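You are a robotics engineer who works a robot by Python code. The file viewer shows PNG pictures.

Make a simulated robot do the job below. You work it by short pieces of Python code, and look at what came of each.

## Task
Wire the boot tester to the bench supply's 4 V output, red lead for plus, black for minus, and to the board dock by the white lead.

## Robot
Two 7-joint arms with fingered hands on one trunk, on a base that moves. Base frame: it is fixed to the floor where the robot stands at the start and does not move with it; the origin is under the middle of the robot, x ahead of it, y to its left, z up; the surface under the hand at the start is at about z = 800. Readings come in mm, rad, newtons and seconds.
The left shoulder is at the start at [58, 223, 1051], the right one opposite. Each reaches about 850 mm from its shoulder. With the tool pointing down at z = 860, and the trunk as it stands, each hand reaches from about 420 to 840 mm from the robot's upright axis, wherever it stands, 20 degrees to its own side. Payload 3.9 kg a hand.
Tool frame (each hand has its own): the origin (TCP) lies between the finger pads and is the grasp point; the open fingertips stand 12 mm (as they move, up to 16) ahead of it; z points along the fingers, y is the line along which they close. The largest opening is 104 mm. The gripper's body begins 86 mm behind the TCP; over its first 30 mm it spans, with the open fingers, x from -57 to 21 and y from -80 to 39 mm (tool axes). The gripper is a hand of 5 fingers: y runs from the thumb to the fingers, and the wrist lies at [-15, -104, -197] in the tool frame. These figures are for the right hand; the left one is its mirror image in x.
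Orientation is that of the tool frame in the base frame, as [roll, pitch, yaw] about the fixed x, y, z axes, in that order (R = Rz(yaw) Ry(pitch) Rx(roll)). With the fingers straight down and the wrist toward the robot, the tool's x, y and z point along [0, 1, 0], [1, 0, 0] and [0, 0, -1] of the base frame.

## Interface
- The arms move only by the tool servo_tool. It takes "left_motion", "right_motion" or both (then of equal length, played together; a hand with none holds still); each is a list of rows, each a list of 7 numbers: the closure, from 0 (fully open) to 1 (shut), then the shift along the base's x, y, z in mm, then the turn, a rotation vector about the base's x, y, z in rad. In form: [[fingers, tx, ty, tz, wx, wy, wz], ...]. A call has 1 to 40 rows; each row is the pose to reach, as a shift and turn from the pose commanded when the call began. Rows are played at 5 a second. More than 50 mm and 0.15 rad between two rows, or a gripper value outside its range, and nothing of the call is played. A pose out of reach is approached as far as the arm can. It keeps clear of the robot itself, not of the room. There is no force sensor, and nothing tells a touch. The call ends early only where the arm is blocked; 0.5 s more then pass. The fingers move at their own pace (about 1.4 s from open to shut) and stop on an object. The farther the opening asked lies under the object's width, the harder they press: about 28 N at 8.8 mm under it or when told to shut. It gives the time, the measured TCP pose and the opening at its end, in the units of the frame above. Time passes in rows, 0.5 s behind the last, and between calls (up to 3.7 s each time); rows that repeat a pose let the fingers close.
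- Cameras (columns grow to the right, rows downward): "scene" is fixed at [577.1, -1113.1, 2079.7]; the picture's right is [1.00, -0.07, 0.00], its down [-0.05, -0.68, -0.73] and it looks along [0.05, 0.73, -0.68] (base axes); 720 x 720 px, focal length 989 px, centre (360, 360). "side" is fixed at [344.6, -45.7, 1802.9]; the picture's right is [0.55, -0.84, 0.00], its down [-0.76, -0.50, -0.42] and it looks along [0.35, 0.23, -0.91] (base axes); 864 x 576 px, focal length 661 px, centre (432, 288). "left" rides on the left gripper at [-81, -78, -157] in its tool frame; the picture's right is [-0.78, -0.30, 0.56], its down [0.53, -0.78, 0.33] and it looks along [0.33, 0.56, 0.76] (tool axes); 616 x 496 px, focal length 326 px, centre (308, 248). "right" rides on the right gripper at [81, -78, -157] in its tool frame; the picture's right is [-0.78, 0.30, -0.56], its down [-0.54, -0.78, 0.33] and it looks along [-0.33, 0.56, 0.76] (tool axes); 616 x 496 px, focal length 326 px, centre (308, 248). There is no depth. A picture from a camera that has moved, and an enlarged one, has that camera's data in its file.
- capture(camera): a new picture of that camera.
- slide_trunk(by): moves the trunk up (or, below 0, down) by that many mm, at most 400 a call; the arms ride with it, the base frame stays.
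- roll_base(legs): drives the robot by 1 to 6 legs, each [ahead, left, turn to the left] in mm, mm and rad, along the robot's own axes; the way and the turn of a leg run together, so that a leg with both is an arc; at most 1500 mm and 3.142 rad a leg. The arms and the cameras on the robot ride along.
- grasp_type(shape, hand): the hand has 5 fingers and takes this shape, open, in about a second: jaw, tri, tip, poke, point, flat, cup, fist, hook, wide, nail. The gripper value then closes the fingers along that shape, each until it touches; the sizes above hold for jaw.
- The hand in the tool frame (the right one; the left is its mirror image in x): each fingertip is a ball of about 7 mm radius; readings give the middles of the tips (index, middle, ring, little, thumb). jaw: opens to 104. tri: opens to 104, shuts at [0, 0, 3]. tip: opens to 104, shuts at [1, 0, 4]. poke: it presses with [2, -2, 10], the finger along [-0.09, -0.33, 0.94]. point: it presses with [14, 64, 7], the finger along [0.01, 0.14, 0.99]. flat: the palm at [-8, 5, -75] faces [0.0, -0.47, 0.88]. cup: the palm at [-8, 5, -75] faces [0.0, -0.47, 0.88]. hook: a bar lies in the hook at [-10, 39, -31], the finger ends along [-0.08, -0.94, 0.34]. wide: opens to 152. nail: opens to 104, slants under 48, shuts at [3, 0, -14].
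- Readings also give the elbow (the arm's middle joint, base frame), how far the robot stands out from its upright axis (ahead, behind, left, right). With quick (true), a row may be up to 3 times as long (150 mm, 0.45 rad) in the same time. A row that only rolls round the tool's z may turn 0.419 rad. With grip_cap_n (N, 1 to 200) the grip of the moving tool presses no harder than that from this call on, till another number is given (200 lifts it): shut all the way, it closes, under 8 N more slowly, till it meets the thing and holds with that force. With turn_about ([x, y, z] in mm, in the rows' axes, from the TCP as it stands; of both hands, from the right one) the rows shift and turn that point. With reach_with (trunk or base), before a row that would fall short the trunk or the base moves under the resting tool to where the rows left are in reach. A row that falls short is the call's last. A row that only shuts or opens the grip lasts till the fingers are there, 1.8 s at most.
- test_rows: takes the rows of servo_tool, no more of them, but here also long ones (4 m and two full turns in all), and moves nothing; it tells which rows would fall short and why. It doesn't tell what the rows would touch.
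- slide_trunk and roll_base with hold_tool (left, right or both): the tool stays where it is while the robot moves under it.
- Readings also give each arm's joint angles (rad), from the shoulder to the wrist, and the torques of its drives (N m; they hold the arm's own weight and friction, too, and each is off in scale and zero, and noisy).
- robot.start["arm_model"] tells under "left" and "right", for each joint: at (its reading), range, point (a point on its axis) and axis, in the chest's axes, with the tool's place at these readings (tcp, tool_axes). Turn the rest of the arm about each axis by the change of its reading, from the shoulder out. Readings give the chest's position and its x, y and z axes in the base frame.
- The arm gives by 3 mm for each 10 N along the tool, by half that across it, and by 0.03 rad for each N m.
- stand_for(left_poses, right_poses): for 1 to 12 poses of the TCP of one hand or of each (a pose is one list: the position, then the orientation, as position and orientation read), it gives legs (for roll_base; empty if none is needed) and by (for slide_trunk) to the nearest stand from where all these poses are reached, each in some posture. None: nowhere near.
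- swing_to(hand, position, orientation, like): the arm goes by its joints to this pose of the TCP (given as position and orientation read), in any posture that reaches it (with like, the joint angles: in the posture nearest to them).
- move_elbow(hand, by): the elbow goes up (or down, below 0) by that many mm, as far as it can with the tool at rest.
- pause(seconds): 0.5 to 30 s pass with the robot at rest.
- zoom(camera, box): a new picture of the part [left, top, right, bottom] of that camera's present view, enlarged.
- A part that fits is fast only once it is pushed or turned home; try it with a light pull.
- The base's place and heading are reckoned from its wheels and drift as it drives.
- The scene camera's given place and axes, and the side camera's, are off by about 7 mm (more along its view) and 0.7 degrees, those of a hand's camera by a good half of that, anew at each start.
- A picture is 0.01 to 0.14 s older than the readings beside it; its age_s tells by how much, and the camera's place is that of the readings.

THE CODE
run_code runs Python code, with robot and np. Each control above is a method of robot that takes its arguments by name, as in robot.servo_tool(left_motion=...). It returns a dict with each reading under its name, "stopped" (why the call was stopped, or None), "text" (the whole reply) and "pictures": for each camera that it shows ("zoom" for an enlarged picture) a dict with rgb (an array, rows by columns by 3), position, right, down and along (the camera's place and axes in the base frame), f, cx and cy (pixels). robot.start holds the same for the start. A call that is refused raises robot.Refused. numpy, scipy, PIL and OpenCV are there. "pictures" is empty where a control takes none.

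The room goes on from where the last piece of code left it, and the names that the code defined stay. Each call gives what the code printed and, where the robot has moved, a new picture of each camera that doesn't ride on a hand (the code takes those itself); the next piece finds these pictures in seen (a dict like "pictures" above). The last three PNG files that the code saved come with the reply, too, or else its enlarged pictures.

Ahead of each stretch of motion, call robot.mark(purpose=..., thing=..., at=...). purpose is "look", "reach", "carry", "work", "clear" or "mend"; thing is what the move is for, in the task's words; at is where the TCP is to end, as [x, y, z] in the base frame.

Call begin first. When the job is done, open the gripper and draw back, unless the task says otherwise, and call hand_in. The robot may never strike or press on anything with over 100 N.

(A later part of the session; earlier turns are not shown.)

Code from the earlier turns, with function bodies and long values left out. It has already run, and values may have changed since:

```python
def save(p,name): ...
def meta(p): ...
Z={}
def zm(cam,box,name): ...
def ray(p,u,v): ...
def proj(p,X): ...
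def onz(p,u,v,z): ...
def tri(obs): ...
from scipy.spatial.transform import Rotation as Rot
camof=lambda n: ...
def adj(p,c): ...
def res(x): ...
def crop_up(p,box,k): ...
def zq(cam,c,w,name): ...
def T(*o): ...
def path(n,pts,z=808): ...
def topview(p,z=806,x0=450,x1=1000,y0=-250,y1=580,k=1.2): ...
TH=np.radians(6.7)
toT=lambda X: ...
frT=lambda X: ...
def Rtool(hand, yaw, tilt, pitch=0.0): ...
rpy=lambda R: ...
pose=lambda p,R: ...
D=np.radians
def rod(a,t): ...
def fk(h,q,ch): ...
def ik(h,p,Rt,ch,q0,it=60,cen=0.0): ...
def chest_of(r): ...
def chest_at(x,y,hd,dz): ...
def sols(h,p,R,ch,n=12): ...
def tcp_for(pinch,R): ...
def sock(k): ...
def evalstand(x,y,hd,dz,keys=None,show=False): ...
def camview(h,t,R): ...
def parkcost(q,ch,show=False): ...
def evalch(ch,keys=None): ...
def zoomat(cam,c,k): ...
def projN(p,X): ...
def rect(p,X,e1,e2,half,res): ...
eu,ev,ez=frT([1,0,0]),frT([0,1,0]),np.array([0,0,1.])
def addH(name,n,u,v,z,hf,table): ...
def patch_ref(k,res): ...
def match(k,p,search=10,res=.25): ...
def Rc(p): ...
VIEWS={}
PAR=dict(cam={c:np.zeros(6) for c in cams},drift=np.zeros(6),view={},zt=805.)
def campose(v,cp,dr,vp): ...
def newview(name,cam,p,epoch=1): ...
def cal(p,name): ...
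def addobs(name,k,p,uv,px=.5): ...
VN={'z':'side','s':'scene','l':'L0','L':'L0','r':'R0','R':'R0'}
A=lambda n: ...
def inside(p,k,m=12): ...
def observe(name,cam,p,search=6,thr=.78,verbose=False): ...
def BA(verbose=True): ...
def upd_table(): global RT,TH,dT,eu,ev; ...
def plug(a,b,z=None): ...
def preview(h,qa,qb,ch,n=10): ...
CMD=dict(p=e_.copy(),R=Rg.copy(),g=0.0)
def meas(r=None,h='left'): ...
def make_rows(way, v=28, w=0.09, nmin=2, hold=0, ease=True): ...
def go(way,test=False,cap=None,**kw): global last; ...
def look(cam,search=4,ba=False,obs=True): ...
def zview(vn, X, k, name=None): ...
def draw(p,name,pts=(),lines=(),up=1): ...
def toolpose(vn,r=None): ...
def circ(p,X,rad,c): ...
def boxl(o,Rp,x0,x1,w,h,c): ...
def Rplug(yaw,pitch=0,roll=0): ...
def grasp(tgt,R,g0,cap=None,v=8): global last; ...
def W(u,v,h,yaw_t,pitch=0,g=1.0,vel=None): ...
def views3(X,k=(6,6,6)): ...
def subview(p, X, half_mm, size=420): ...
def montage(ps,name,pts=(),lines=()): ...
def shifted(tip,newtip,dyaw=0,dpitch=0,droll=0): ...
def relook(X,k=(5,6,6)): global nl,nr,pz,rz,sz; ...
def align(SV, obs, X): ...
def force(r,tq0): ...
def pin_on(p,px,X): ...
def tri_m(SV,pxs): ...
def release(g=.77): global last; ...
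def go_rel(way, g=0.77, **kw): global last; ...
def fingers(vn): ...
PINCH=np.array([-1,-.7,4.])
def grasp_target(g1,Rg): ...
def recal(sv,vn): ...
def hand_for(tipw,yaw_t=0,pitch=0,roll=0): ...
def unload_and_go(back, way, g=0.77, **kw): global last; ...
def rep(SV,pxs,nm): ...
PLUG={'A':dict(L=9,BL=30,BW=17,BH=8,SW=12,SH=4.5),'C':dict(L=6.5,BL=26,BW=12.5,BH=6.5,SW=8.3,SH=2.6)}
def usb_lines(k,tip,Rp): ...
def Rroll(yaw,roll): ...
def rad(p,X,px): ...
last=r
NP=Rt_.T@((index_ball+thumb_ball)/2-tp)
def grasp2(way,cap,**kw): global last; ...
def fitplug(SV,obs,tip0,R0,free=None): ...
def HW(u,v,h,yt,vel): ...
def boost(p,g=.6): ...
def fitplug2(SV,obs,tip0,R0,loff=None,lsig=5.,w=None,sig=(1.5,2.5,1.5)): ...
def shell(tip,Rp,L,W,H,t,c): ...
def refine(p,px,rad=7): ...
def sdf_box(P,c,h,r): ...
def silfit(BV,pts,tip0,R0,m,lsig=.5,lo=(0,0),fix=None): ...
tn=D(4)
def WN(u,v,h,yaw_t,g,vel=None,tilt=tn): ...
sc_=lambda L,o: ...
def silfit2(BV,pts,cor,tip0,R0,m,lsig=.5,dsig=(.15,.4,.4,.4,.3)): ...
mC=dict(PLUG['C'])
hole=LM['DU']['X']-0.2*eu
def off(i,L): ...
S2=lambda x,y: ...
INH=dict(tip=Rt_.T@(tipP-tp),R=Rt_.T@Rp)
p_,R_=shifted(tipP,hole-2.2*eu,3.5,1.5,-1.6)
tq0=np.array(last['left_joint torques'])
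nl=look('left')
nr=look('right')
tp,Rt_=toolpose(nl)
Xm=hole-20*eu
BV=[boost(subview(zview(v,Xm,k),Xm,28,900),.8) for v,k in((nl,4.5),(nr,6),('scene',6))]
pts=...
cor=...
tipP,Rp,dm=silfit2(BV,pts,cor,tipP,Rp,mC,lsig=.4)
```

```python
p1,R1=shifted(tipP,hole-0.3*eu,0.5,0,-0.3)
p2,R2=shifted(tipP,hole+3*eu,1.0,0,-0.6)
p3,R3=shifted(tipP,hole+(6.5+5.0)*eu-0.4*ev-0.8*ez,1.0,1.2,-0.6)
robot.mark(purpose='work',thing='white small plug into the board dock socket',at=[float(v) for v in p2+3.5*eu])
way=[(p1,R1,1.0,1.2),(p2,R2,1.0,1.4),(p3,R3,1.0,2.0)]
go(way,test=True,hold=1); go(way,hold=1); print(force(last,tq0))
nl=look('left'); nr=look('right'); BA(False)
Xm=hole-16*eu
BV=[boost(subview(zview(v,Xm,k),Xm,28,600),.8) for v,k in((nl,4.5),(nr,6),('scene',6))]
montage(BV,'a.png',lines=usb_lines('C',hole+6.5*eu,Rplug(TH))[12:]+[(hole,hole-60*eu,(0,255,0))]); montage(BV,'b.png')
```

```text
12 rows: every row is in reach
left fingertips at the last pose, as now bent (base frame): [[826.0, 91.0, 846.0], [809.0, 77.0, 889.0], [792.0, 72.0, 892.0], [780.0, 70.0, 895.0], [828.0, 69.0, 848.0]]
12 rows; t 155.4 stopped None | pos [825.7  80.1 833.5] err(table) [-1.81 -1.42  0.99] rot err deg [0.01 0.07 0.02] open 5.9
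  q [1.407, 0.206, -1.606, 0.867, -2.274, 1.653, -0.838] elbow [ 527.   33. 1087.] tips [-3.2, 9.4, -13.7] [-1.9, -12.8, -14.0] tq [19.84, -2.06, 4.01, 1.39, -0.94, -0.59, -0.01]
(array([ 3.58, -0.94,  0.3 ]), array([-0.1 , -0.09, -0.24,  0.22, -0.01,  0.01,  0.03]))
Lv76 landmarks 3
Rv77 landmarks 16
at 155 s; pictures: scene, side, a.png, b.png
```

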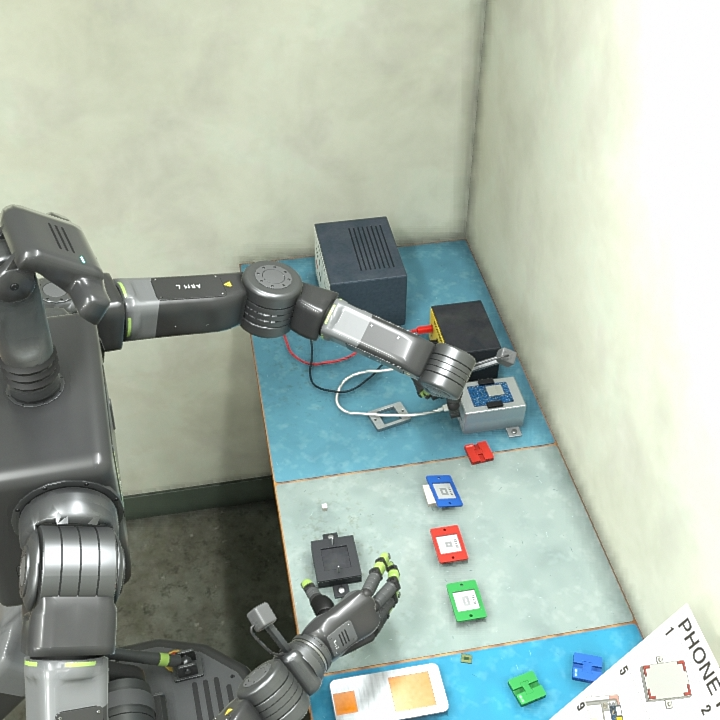

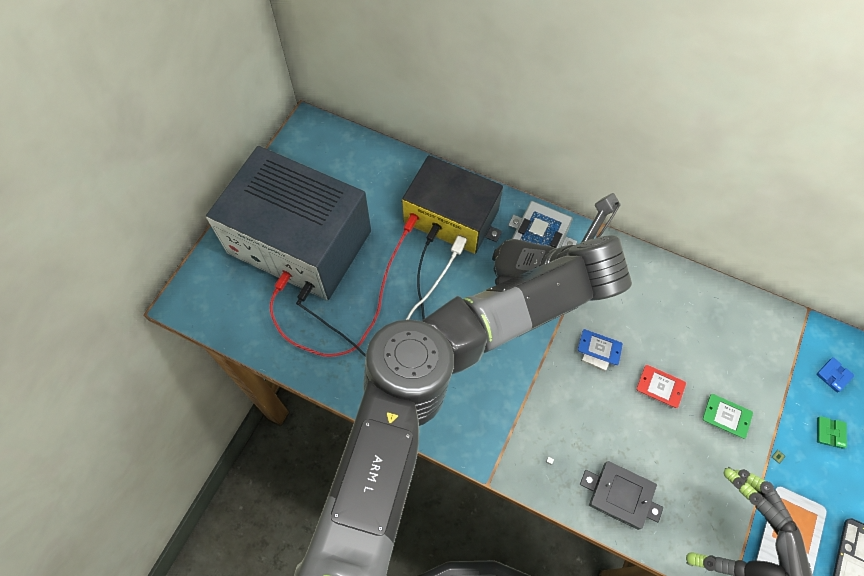

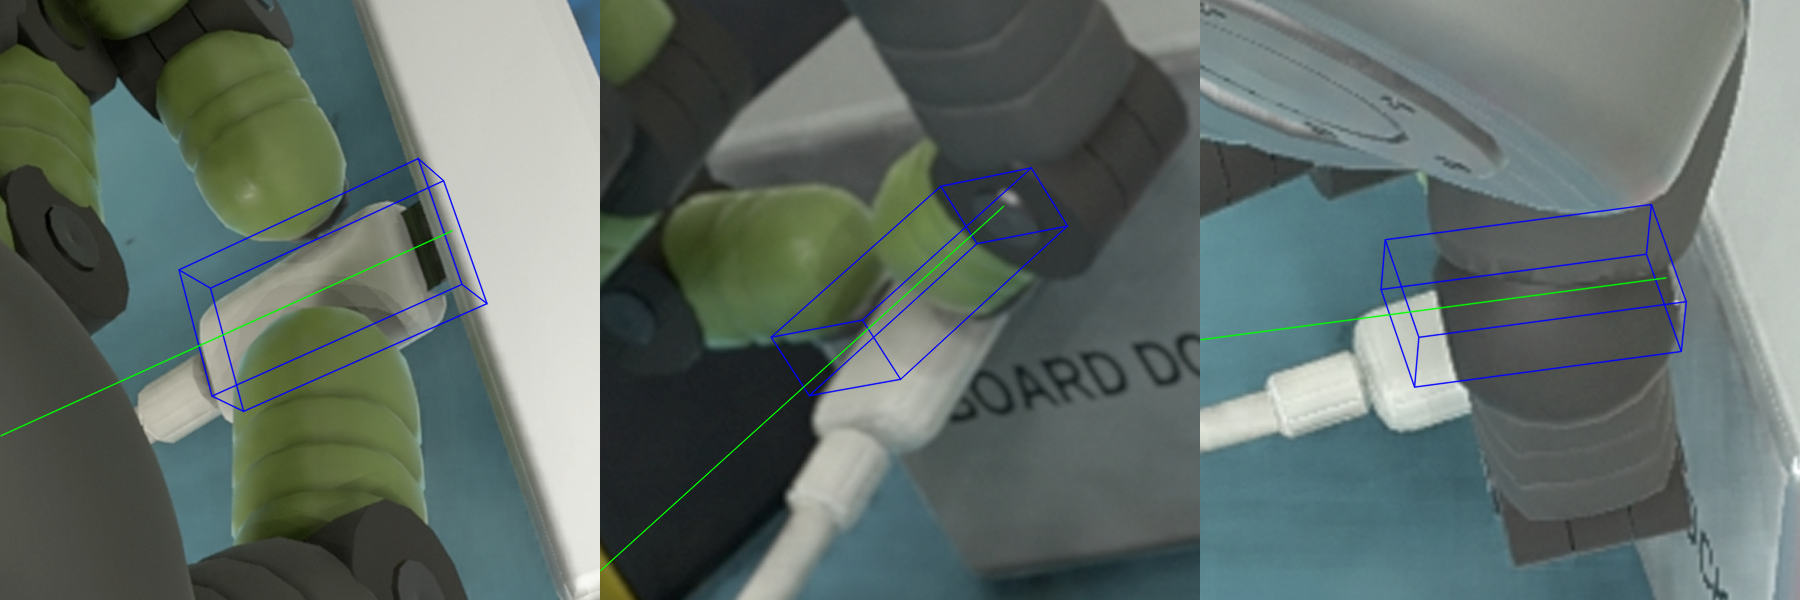

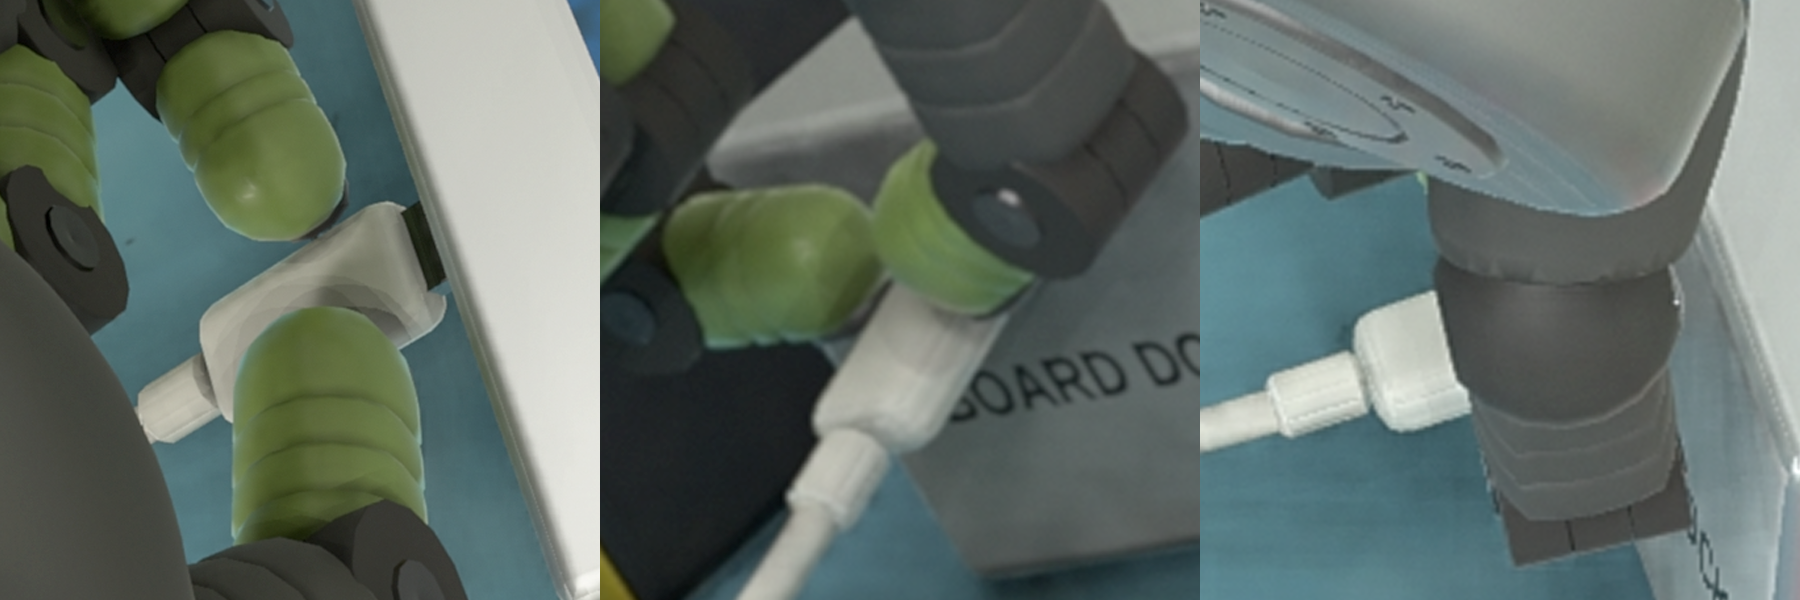

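```python
print(mC, PLUG, tn, NP, PINCH)
print(len(BV),[b['rgb'].shape for b in BV])
montage(BV[:2],'a.png'); montage(BV[2:],'b.png')
```

```text
{'L': 6.5, 'BL': np.float64(25.612950374704372), 'BW': np.float64(12.893121375095136), 'BH': np.float64(6.6546121876063165), 'SW': 8.3, 'SH': 2.6, 'r': np.float64(2.3762204602541646), 'Rr': np.float64(3.095137173963245)} {'A': {'L': 9, 'BL': 30, 'BW': 17, 'BH': 8, 'SW': 12, 'SH': 4.5}, 'C': {'L': 6.5, 'BL': np.float64(25.612950374704372), 'BW': np.float64(12.893121375095136), 'BH': np.float64(6.6546121876063165), 'SW': 8.3, 'SH': 2.6, 'r': np.float64(2.3762204602541646), 'Rr': np.float64(3.095137173963245)}} 0.06981317007977318 [ -3.22   0.21 -15.33] [-1.  -0.7  4. ]
3 [(600, 600, 3), (600, 600, 3), (600, 600, 3)]
at 155 s; pictures: a.png, b.png
```

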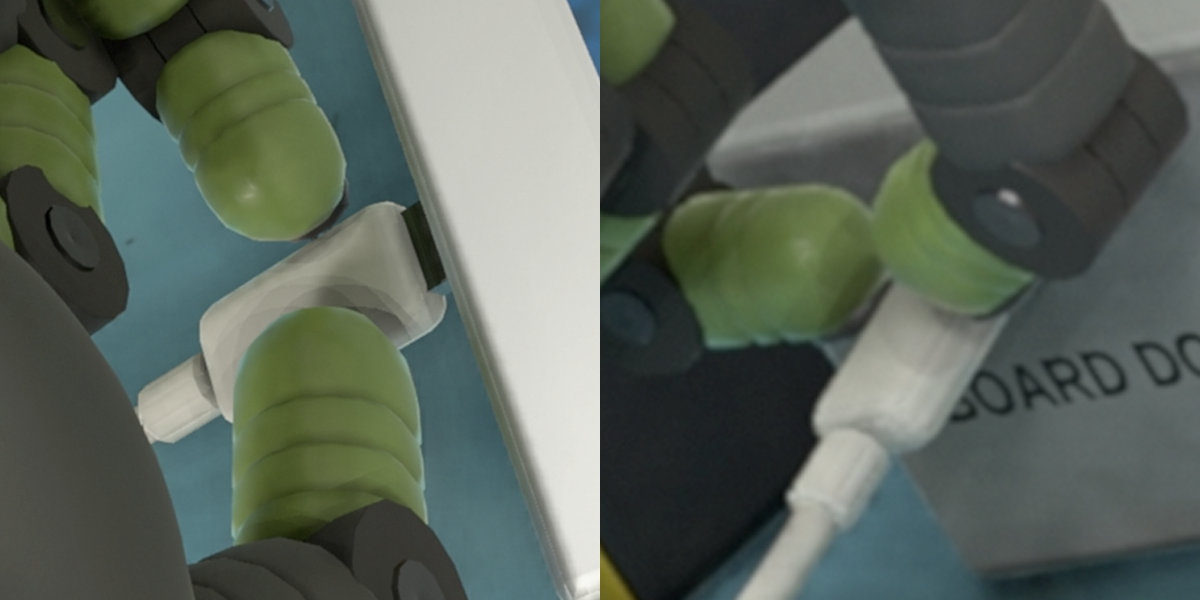

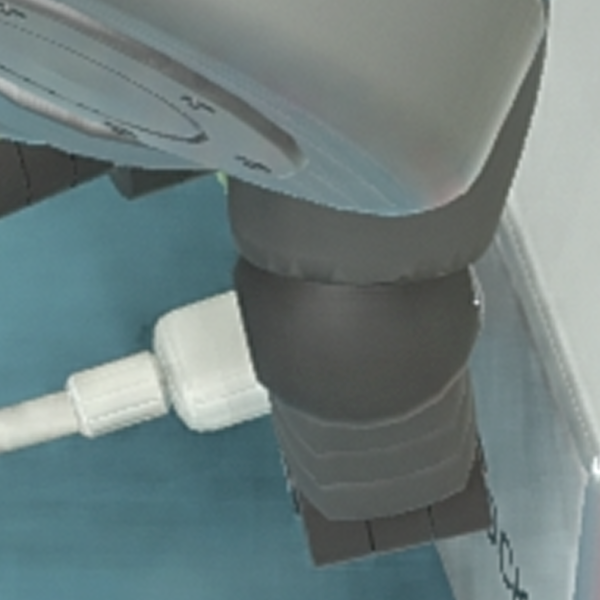

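```python
pts=[(0,'b',[(230,289),(270,265),(365,210),(200,335),(225,415),(415,340),(440,322)]),(0,'r',[(165,375),(185,364),(185,433),(205,423)]),
     (1,'b',[(850,352),(830,388),(950,405),(975,365),(930,440),(815,420)]),(1,'r',[(808,462),(800,478),(872,490),(862,505)]),
     (2,'b',[(1400,301),(1425,294),(1430,424),(1455,418),(1356,330),(1390,426)]),(2,'r',[(1300,367),(1330,358),(1310,431),(1345,421)])]
tip0=hole+4*eu; R0=Rplug(TH,D(16),0)
tipN,RN,dm=silfit2(BV,pts,[],tip0,R0,mC)
print('tip-hole',toT(tipN-hole))
montage(BV[:2],'a.png',lines=usb_lines('C',tipN,RN)); montage(BV[2:],'b.png',lines=usb_lines('C',tipN,RN))
pt,Rt=toolpose(nl)
for nm,b in (('index',last['left_fingertips'][0]),('thumb',last['left_fingertips'][4])):
    X=pt+Rt@np.array(b); print(nm,'in plug frame',RN.T@(X-tipN),'table',toT(X-hole))
print(force(last,tq0))
```

```text
rms 0.49 yaw 1.0 pitch 13.9 roll 0.3 left off [0.07 0.11] dims [25.56 12.9   6.83  2.69  3.08] sd [0.19 0.32 0.47] [2.02 0.84 0.51]
[ 0.   0.1 -0.  -0.5  0.2  0.4 -0.6 -0.3 -0.3 -0.2 -0.3 -0.   1.   0.7  1.1 -0.2  0.7  1.   1.   0.4  0.9 -0.2 -0.2 -0.6 -0.3 -0.3  0.  -0.4 -0.4 -0.   0.1]
tip-hole [ 2.59 -0.32  0.31]
index in plug frame [-14.04  10.28   7.66] table [-13.07   9.65   4.44]
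thumb in plug frame [-14.61 -11.94   8.31] table [-13.36 -12.59   4.8 ]
(array([ 3.58, -0.94,  0.3 ]), array([-0.1 , -0.09, -0.24,  0.22, -0.01,  0.01,  0.03]))
at 155 s; pictures: a.png, b.png
```

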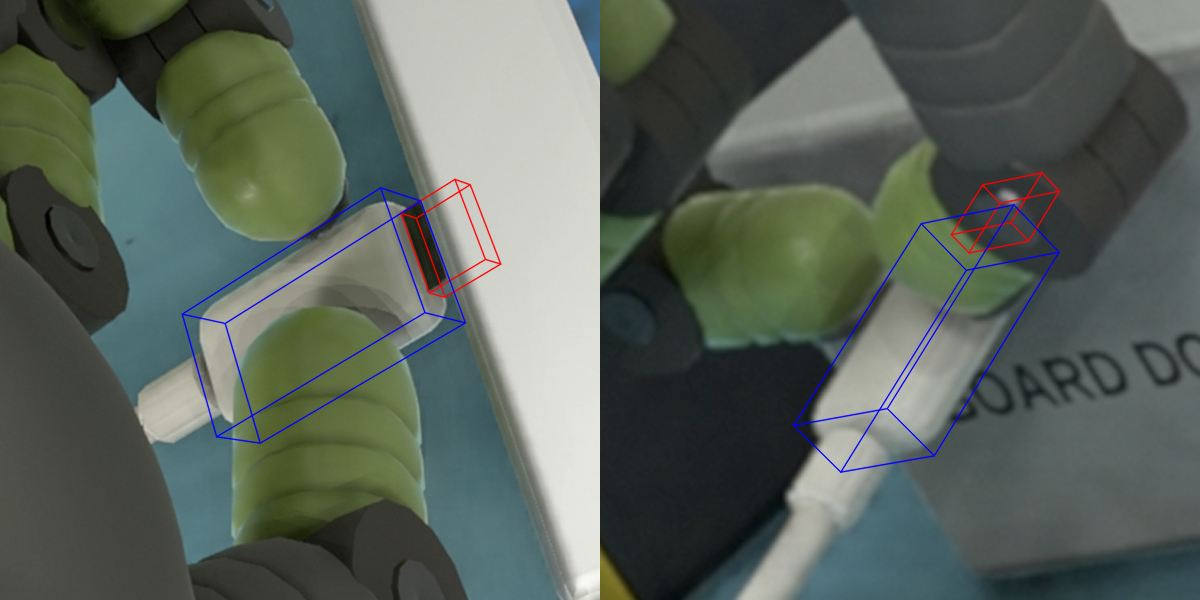

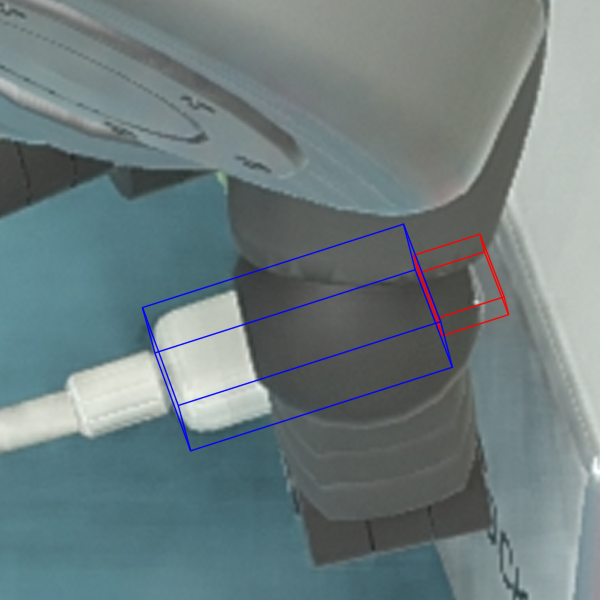

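```python
Xn=tipN-14*RN[:,0]
A=subview(zview(nl,Xn,6),Xn,14,650); B=subview(zview(nr,Xn,6),Xn,14,650)
montage([boost(A,.6),boost(B,.6)],'a.png')
mouth=hole+1.3*eu
for dp in (-7,-10,-14):
    p,R=shifted(mouth,mouth,0,dp,0)
    go([(p,R,1.0)],test=True,w=.05)
    print(dp,toT(p-CMD['p']),ik('left',p,R,chest_of(last),np.array(last['left_joint angles']),cen=.5))
print(robot.start['arm_model']['left'])
```

```text
4 rows: every row is in reach
left fingertips at the last pose, as now bent (base frame): [[827.0, 92.0, 848.0], [815.0, 78.0, 893.0], [799.0, 72.0, 898.0], [787.0, 70.0, 902.0], [829.0, 69.0, 849.0]]
-7 [-1.    0.    1.93] (array([ 1.5 ,  0.07, -1.88,  0.59, -1.96,  1.58, -0.99]), np.float64(0.024790431447188146), np.float64(0.4285113512067842), array([[ 229.89,  -85.43, 1157.4 ],
       [ 216.45,  -17.24, 1157.46],
       [ 310.59,    8.33, 1145.34],
       [ 534.39,   49.4 , 1110.88],
       [ 629.89,   38.31, 1088.01],
       [ 817.44,  -24.18, 1031.36],
       [ 814.57,    8.62,  987.26]]))
5 rows: every row is in reach
left fingertips at the last pose, as now bent (base frame): [[827.0, 92.0, 848.0], [818.0, 78.0, 894.0], [802.0, 73.0, 900.0], [790.0, 71.0, 905.0], [830.0, 69.0, 849.0]]
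-10 [-1.35  0.    2.8 ] (array([ 1.47,  0.  , -1.85,  0.44, -1.96,  1.6 , -1.1 ]), np.float64(0.11498179430553625), np.float64(0.40523493300650876), array([[ 229.89,  -85.43, 1157.4 ],
       [ 216.45,  -17.24, 1157.46],
       [ 311.79,    1.98, 1143.23],
       [ 537.18,   27.79, 1104.53],
       [ 633.84,   24.35, 1084.22],
       [ 827.29,  -23.06, 1033.05],
       [ 822.12,    9.48,  988.97]]))
7 rows: every row is in reach
left fingertips at the last pose, as now bent (base frame): [[828.0, 92.0, 849.0], [822.0, 79.0, 896.0], [806.0, 73.0, 903.0], [794.0, 71.0, 909.0], [830.0, 69.0, 850.0]]
-14 [-1.76 -0.    3.97] (array([ 1.44, -0.14, -1.8 ,  0.13, -2.  ,  1.59, -1.3 ]), np.float64(5.672961567801694), np.float64(0.09561396048065712), array([[ 229.89,  -85.43, 1157.4 ],
       [ 216.45,  -17.24, 1157.46],
       [ 312.97,  -11.83, 1139.65],
       [ 538.43,  -18.83, 1094.04],
       [ 635.09,   -6.33, 1077.67],
       [ 835.74,  -21.44, 1035.26],
       [ 827.93,   10.76,  991.31]]))
{'at': [1.53676, 0.92118, -0.45361, 1.80083, 1.15401, -2.01219, 0.50789], 'range': [[-1.15192, 2.96706], [-0.40143, 2.56563], [-2.56563, 2.56563], [0.03491, 2.51327], [-2.86234, 2.86234], [-2.00713, 2.00713], [-3.00197, 3.00197]], 'point': [[37.5, 152.5, 0.5], [37.5, 222.0, 0.5], [96.9, 300.3, -1.3], [243.0, 477.6, 12.2], [278.7, 449.3, 99.9], [326.0, 358.8, 278.4], [366.1, 358.8, 240.7]], 'axis': [[0.0002, -1.0, -0.001], [0.0318, -0.0009, 0.9995], [-0.6044, -0.7964, 0.0185], [0.7016, -0.5431, -0.4613], [-0.2297, 0.4404, -0.8679], [-0.3328, -0.8736, -0.3552], [-0.7288, -0.0008, 0.6847]], 'slides': [False, False, False, False, False, False, False], 'tcp': [462.4, 343.9, 101.7], 'tool_axes': [[-0.0002, 1.0, 0.0009], [0.9854, 0.0001, 0.17], [0.17, 0.0009, -0.9854]]}
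at 155 s; pictures: scene, side, a.png
```

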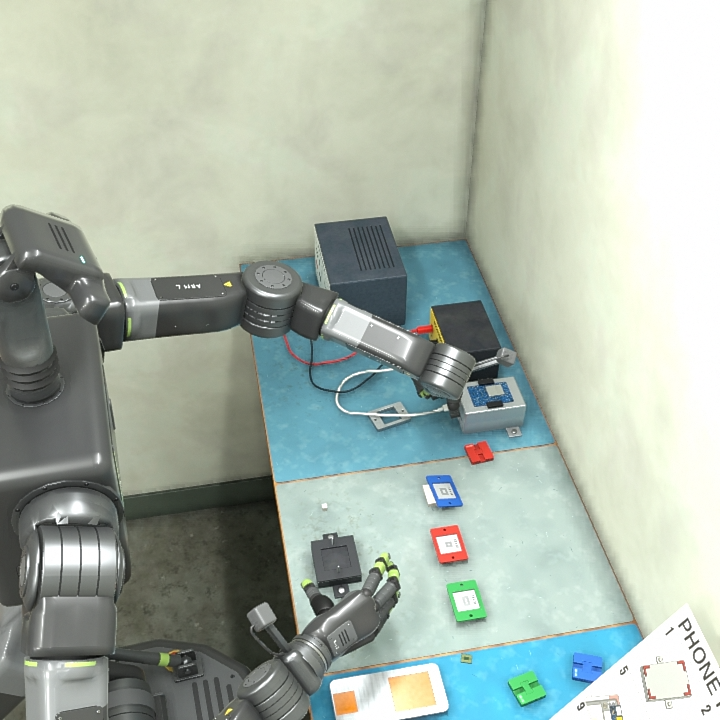

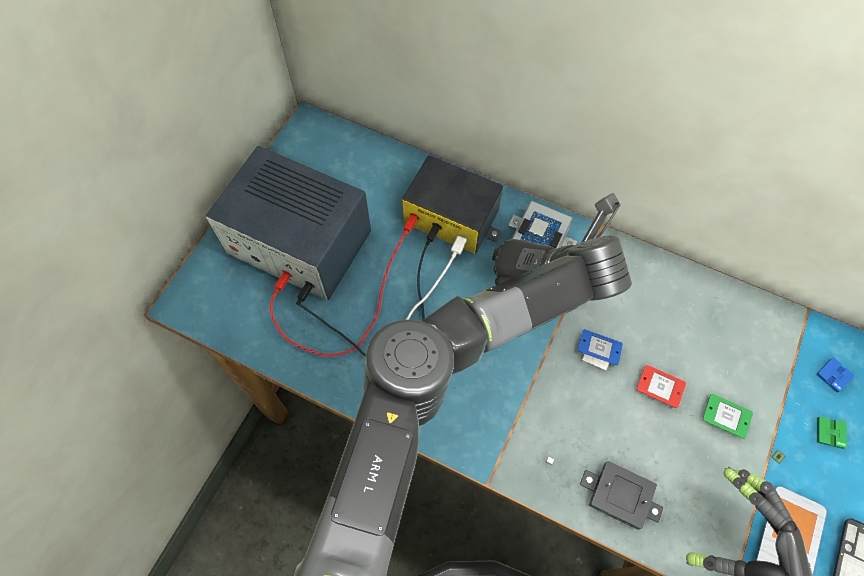

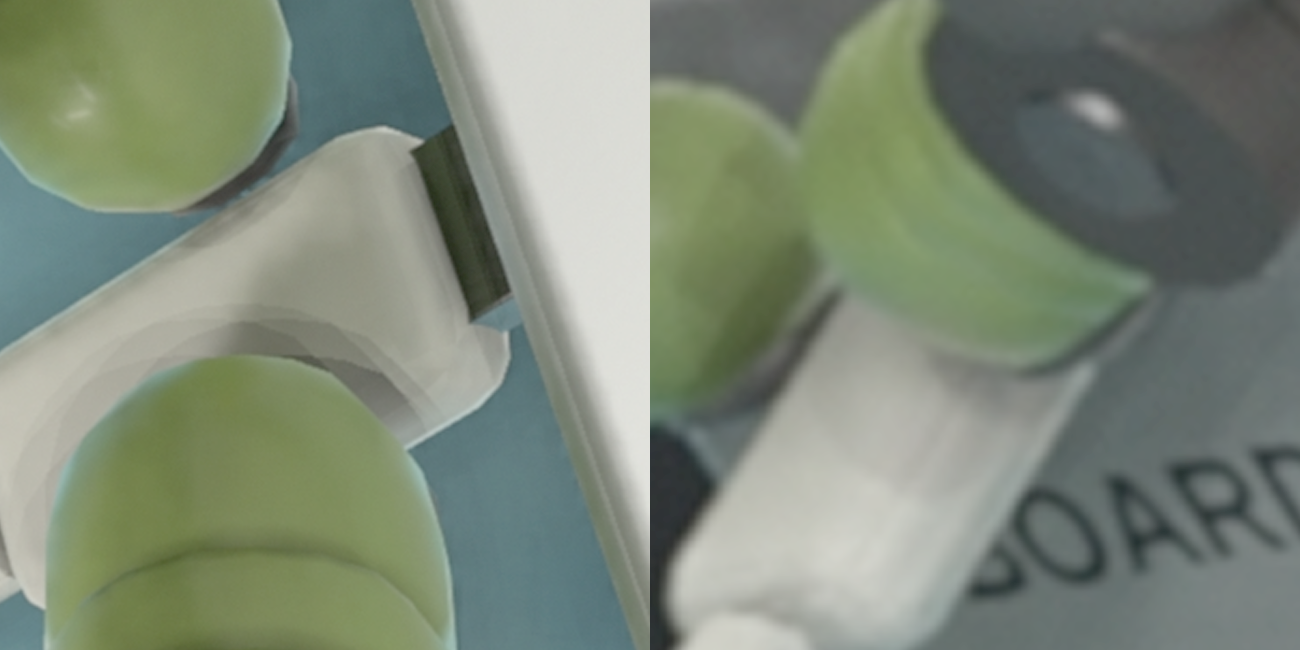

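```python
for dp in (-9,-11,-12.5,-14):
  for du in (0,10):
    p,R=shifted(mouth,mouth+du*eu,0,dp,0)
    rows=make_rows([(p,R,1.0)],w=.05)
    t=robot.test_rows(left_motion=rows)['text'].split('\n')[0]
    s=ik('left',p,R,chest_of(last),np.array(last['left_joint angles']),cen=.0)
    print(dp,du,t[:200],s[0],round(s[1],2))
```

```text
-9 0 every row is in reach [ 1.42  0.04 -1.61  0.5  -2.21  1.65 -1.09] 0.14
-9 10 every row is in reach [ 1.42 -0.08 -1.61  0.25 -2.21  1.57 -1.2 ] 0.12
-11 0 every row is in reach [ 1.42 -0.02 -1.61  0.37 -2.2   1.64 -1.17] 0.12
-11 10 every row is in reach [ 1.42 -0.14 -1.61  0.13 -2.2   1.56 -1.28] 5.82
-12.5 0 every row is in reach [ 1.42 -0.14 -1.62  0.13 -2.19  1.58 -1.29] 0.25
-12.5 10 every row is in reach [ 1.43 -0.07 -1.62  0.26 -2.19  1.61 -1.24] 12.63
-14 0 every row is in reach [ 1.42 -0.14 -1.62  0.13 -2.18  1.6  -1.31] 5.67
-14 10 left hand would fall short: row 7 (row 7: the arm is stretched; short by 4.0 mm and 0.052 rad; the last pose is in reach with the trunk moved by -150.0 mm; with reach_with the robot looks for a place  [ 1.42 -0.21 -1.64  0.03 -2.17  1.55 -1.38] 38.26
at 155 s; pictures: scene, side
```

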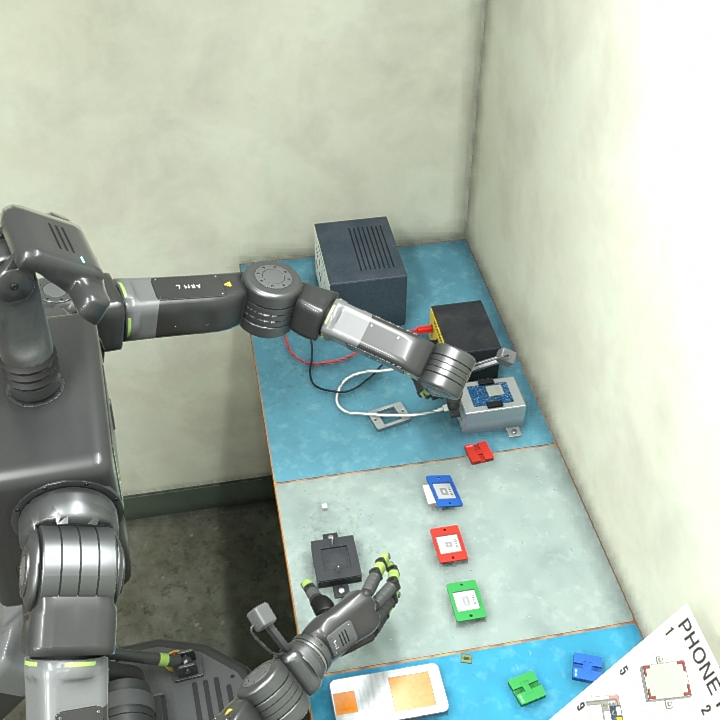

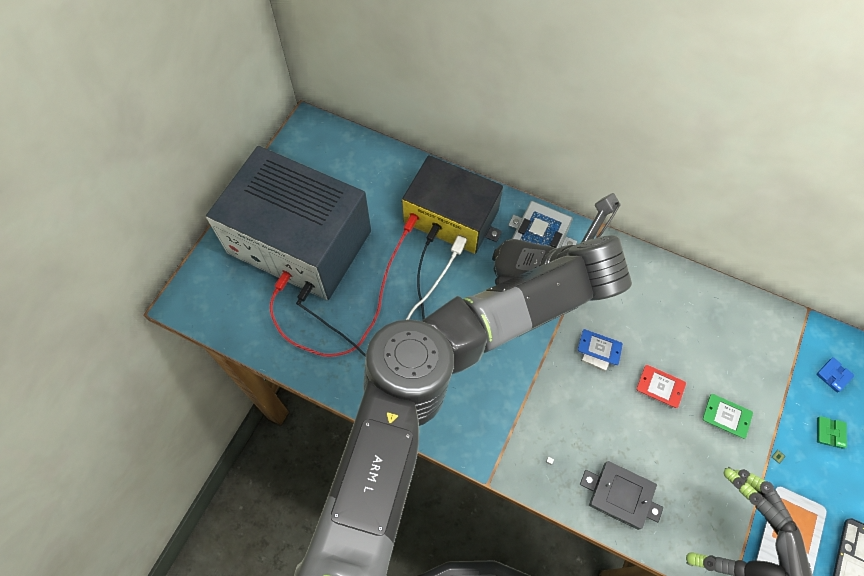

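```python
c=tipN+RN@np.array([-14.3,0,3.3]); c2=tipN-14.3*eu+3.3*ez-0.25*ez
print(toT(c2-c))
p,R=shifted(c,c2-0.4*eu,0,-8,0)
robot.mark(purpose='mend',thing='white lead, small plug askew in the board dock socket',at=[float(x) for x in p])
r=go([(p,R,1.0)],w=.03,hold=1)
def see3(half=28,off=16):
    global nl,nr,BV
    nl=look('left'); nr=look('right'); BA(False)
    X=hole-off*eu
    BV=[subview(zview(v,X,6),X,half,600) for v in (nl,nr,'scene')]
    return BV
see3()
print(force(last,tq0))
montage(BV[:2],'a.png'); montage(BV[2:],'b.png')
```

```text
[0.37 0.27 3.28]
8 rows; t 157.7 stopped None | pos [825.9  82.2 835. ] err(table) [-0.08  0.37 -1.15] rot err deg [0.13 0.13 0.01] open 0.0
  q [1.424, 0.086, -1.604, 0.602, -2.217, 1.674, -1.038] elbow [ 535.   -4. 1094.] tips [-4.4, 3.0, -15.2] [-2.2, -7.7, -15.4] tq [19.74, -1.49, 2.03, 1.22, -0.43, 0.24, -0.13]
Traceback (most recent call last):
  File "code23", line 36, in look
    if obs: print(n,'landmarks',observe(n,cam,p,search))
                                ~~~~~~~^^^^^^^^^^^^^^^^
  File "code19", line 40, in observe
    zp=zoomat(cam,proj(q,LM[k]['X']),kk); uv,sc,d=match(k,cal(zp,name),search)
                                                  ~~~~~^^^^^^^^^^^^^^^^^^^^^^^
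  File "code18", line 45, in match
    a=f(patch_ref(k,res)); b=f(rect(p,l['X'],*l['e'],l['half']+search,res))
        ~~~~~~~~~^^^^^^^
  File "code18", line 39, in patch_ref
    l=LM[k];p=A(l['ref']);o,d=ray(p,*l['uv']);X=o+d*((l['X']-o)@l['n'])/(d@l['n']); return rect(p,X,*l['e'],l['half'],res)
              ~^^^^^^^^^^
TypeError: 'dict' object is not callable
at 158 s; pictures: scene, side, 2164_zoom.png
```

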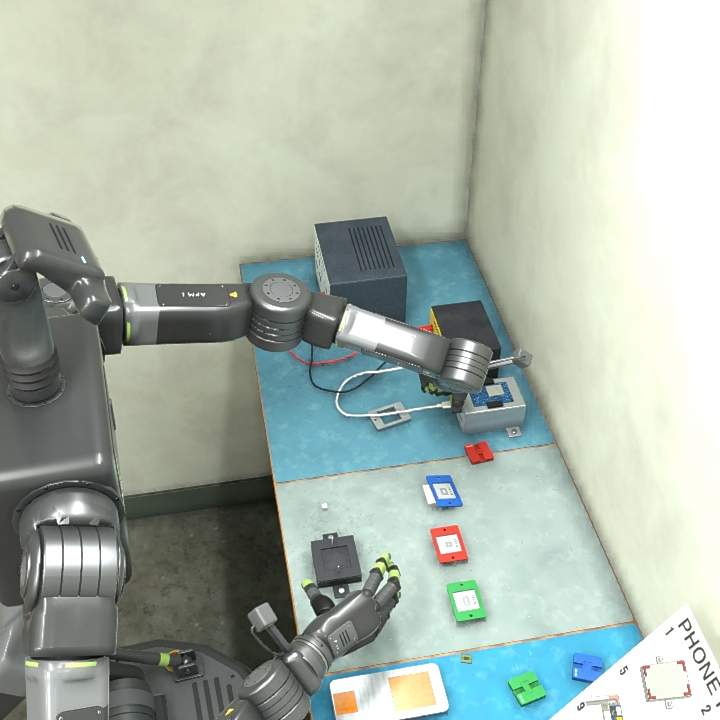

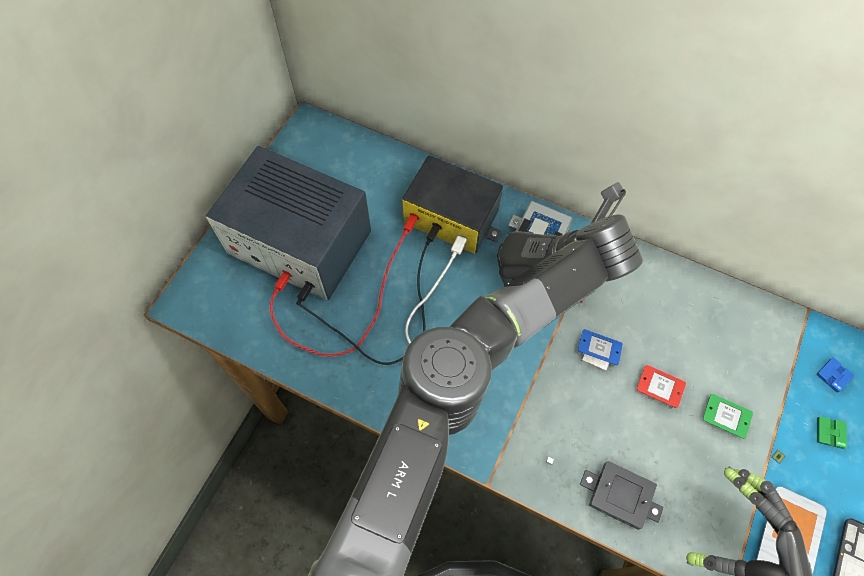

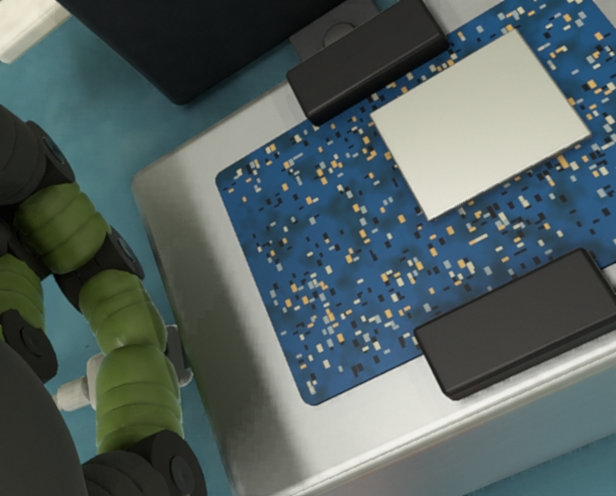

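```python
import linecache
A=lambda n:cal(Z[n],VN[n[0]])
VIEWS.pop('Lv78'); PAR['view'].pop('Lv78')
see3()
print(force(last,tq0))
montage([boost(b,.7) for b in BV[:2]],'a.png'); montage(BV[2:],'b.png')
```

```text
Lv79 landmarks 4
Rv80 landmarks 16
(array([-0.54, -0.5 ,  0.85]), array([ 0.78,  0.05, -1.83,  0.04,  0.09, -0.01,  0.05]))
at 158 s; pictures: a.png, b.png
```

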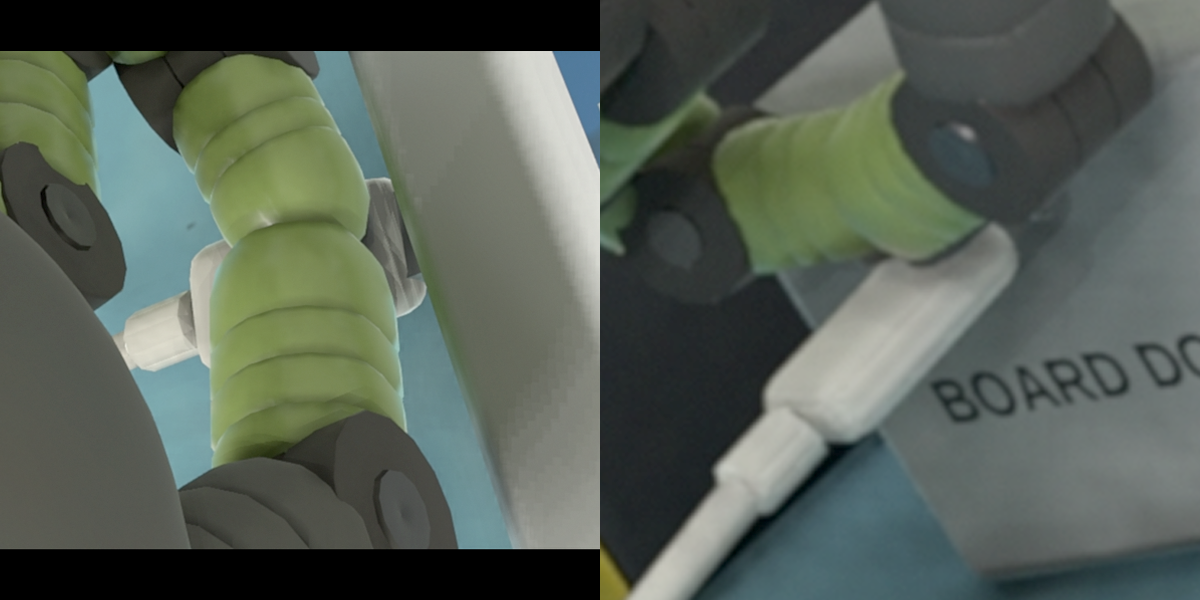

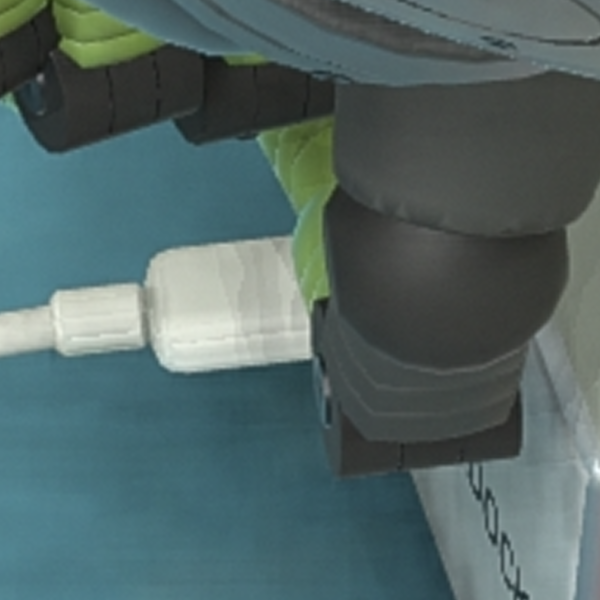

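```python
pts=[(0,'b',[(191,275),(197,335),(210,246),(380,179),(408,313)]),(0,'r',[(150,308),(170,299),(160,367),(180,360)]),
     (1,'b',[(810,333),(850,290),(900,402),(950,349),(990,305),(1016,265),(850,442),(767,392)]),(1,'r',[(735,448),(760,421),(790,491),(815,466)]),
     (2,'b',[(1400,245),(1470,239),(1410,371),(1490,362),(1347,280),(1360,360)]),(2,'r',[(1280,288),(1320,285),(1285,354),(1320,351)])]
tipN,RN,dm=silfit2(BV,pts,[],hole+4*eu,Rplug(TH,D(1),0),mC)
print('tip-hole',toT(tipN-hole))
montage([boost(b,.7) for b in BV[:2]],'a.png',lines=usb_lines('C',tipN,RN)); montage(BV[2:],'b.png',lines=usb_lines('C',tipN,RN))
pt,Rt=toolpose(nl)
for nm,b in (('index',last['left_fingertips'][0]),('thumb',last['left_fingertips'][4])):
    X=pt+Rt@np.array(b); print(nm,'in plug frame',RN.T@(X-tipN),'table',toT(X-hole))
print(toT(pt-meas()[0]))
```

```text
rms 0.48 yaw -9.5 pitch 8.2 roll 0.4 left off [-0.07  0.1 ] dims [25.62 12.74  6.96  2.65  3.09] sd [0.15 0.2  0.24] [1.67 0.48 0.31]
[-0.4  0.4  0.7  0.   0.2 -0.3 -0.3 -0.  -0.1  0.9  0.5  0.1  0.2  0.3  0.1  0.7  0.3  0.8  0.7  0.7  0.5 -1.2 -0.5 -0.6 -0.3  0.3 -0.9 -0.4 -0.2 -0.2 -0.1]
tip-hole [ 2.47 -0.17 -0.  ]
index in plug frame [-13.32   4.43   8.79] table [-11.06   6.51   6.83]
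thumb in plug frame [-13.2   -6.49   9.02] table [-12.76  -4.28   6.99]
[-1.23  0.19 -0.87]
at 158 s; pictures: a.png, b.png
```

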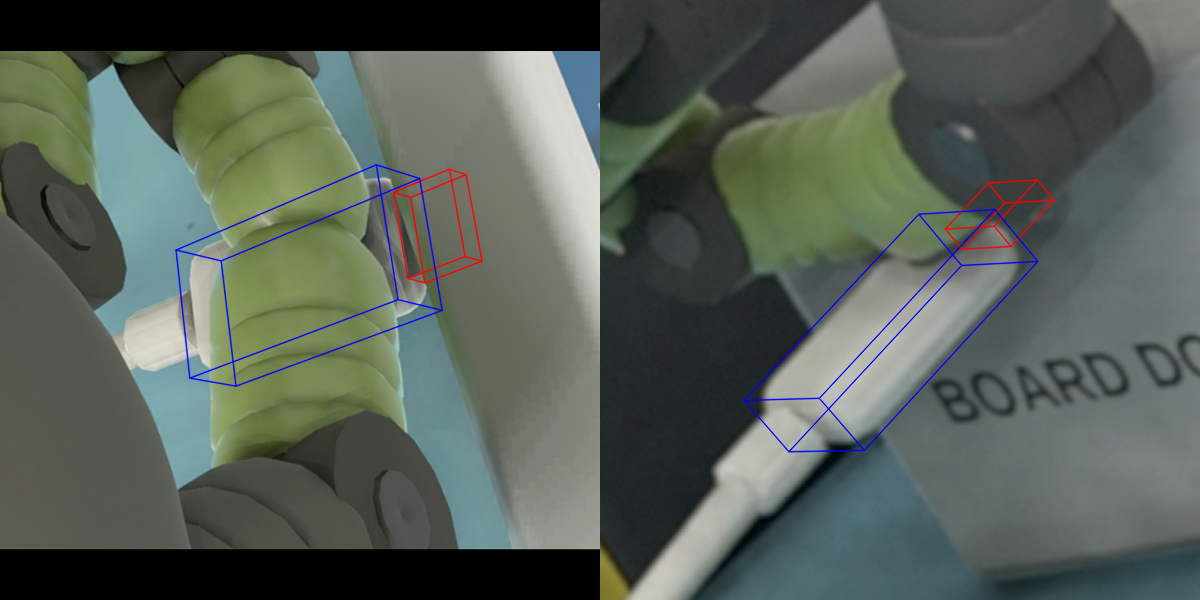

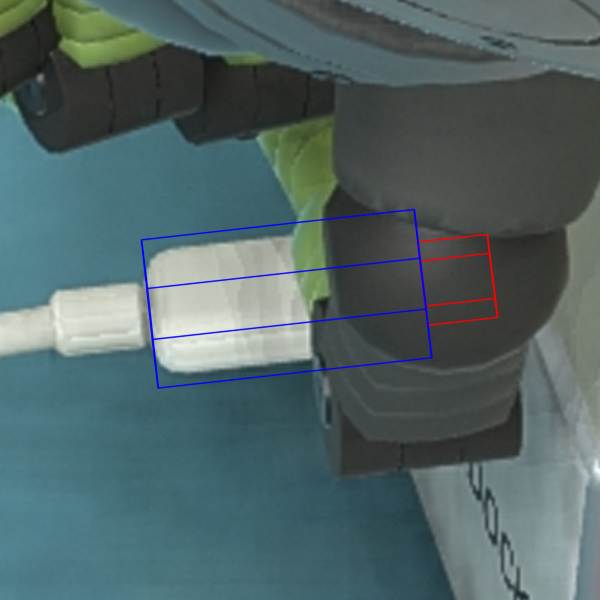

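```python
Pc=tipN-22*RN[:,0]
Rg=Rtool('left',TH+D(-6),D(24))
pg=Pc-Rg@PINCH
p0,R0_=CMD['p'].copy(),CMD['R'].copy()
print(toT(pg-p0), np.degrees(Rot.from_matrix(Rg@R0_.T).magnitude()))
way=[(p0+7*ez-1.0*eu,R0_,1.0,6),(pg+12*ez,Rg,1.0,12)]
rows=go(way,test=True,w=.08)
# ball heights over the plug along the way
for r_ in rows:
    R_=Rot.from_rotvec(r_[4:]).as_matrix()@R0_; X=p0+np.array(r_[1:4])+R_@np.array([-3.3,-2,-15.3]); print(toT(X-hole).round(1),end=' ')
robot.mark(purpose='mend',thing='white lead, small plug: new grip',at=[float(x) for x in pg])
r=go(way,w=.08)
r=robot.grasp_type(shape='tip',hand='left'); last=r; CMD['g']=0.0
print(r['left_opening'],r['left_fingertips'],r['left_position'])
see3()
montage([boost(b,.8) for b in BV[:2]],'a.png'); montage(BV[2:],'b.png')
```

```text
[-7.98  1.66  6.59] 23.56579820819716
8 rows: every row is in reach
left fingertips at the last pose, as now bent (base frame): [[816.0, 85.0, 871.0], [786.0, 80.0, 905.0], [768.0, 77.0, 904.0], [755.0, 77.0, 904.0], [813.0, 75.0, 870.0]]
[-10.9   0.9  11.1] [-11.7   0.9  16.1] [-13.    1.1  19.5] [-14.9   1.3  22.6] [-17.4   1.5  25.2] [-20.5   2.   26.9] [-23.7   2.5  27.5] [-24.9   2.7  27.4] 8 rows; t 160.0 stopped None | pos [818.2  82.1 855.7] err(table) [ 0.23 -0.53  0.97] rot err deg [-0.08  0.05  0.08] open 0.0
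  q [1.417, 0.429, -1.649, 1.33, -2.438, 1.583, -0.621] elbow [ 504.  103. 1092.] tips [-4.2, 2.8, -14.6] [-1.6, -6.5, -15.7] tq [17.62, -0.09, 4.95, 1.6, -0.73, 0.07, -0.16]
91.9 [[0.8, 56.7, 2.7], [8.7, -3.2, -48.0], [25.2, -7.5, -56.7], [37.5, -7.7, -63.5], [-1.4, -57.2, 2.7]] [818.3, 82.3, 855.8]
Lv81 landmarks 5
Rv82 landmarks 17
at 161 s; pictures: scene, side, a.png, b.png
```

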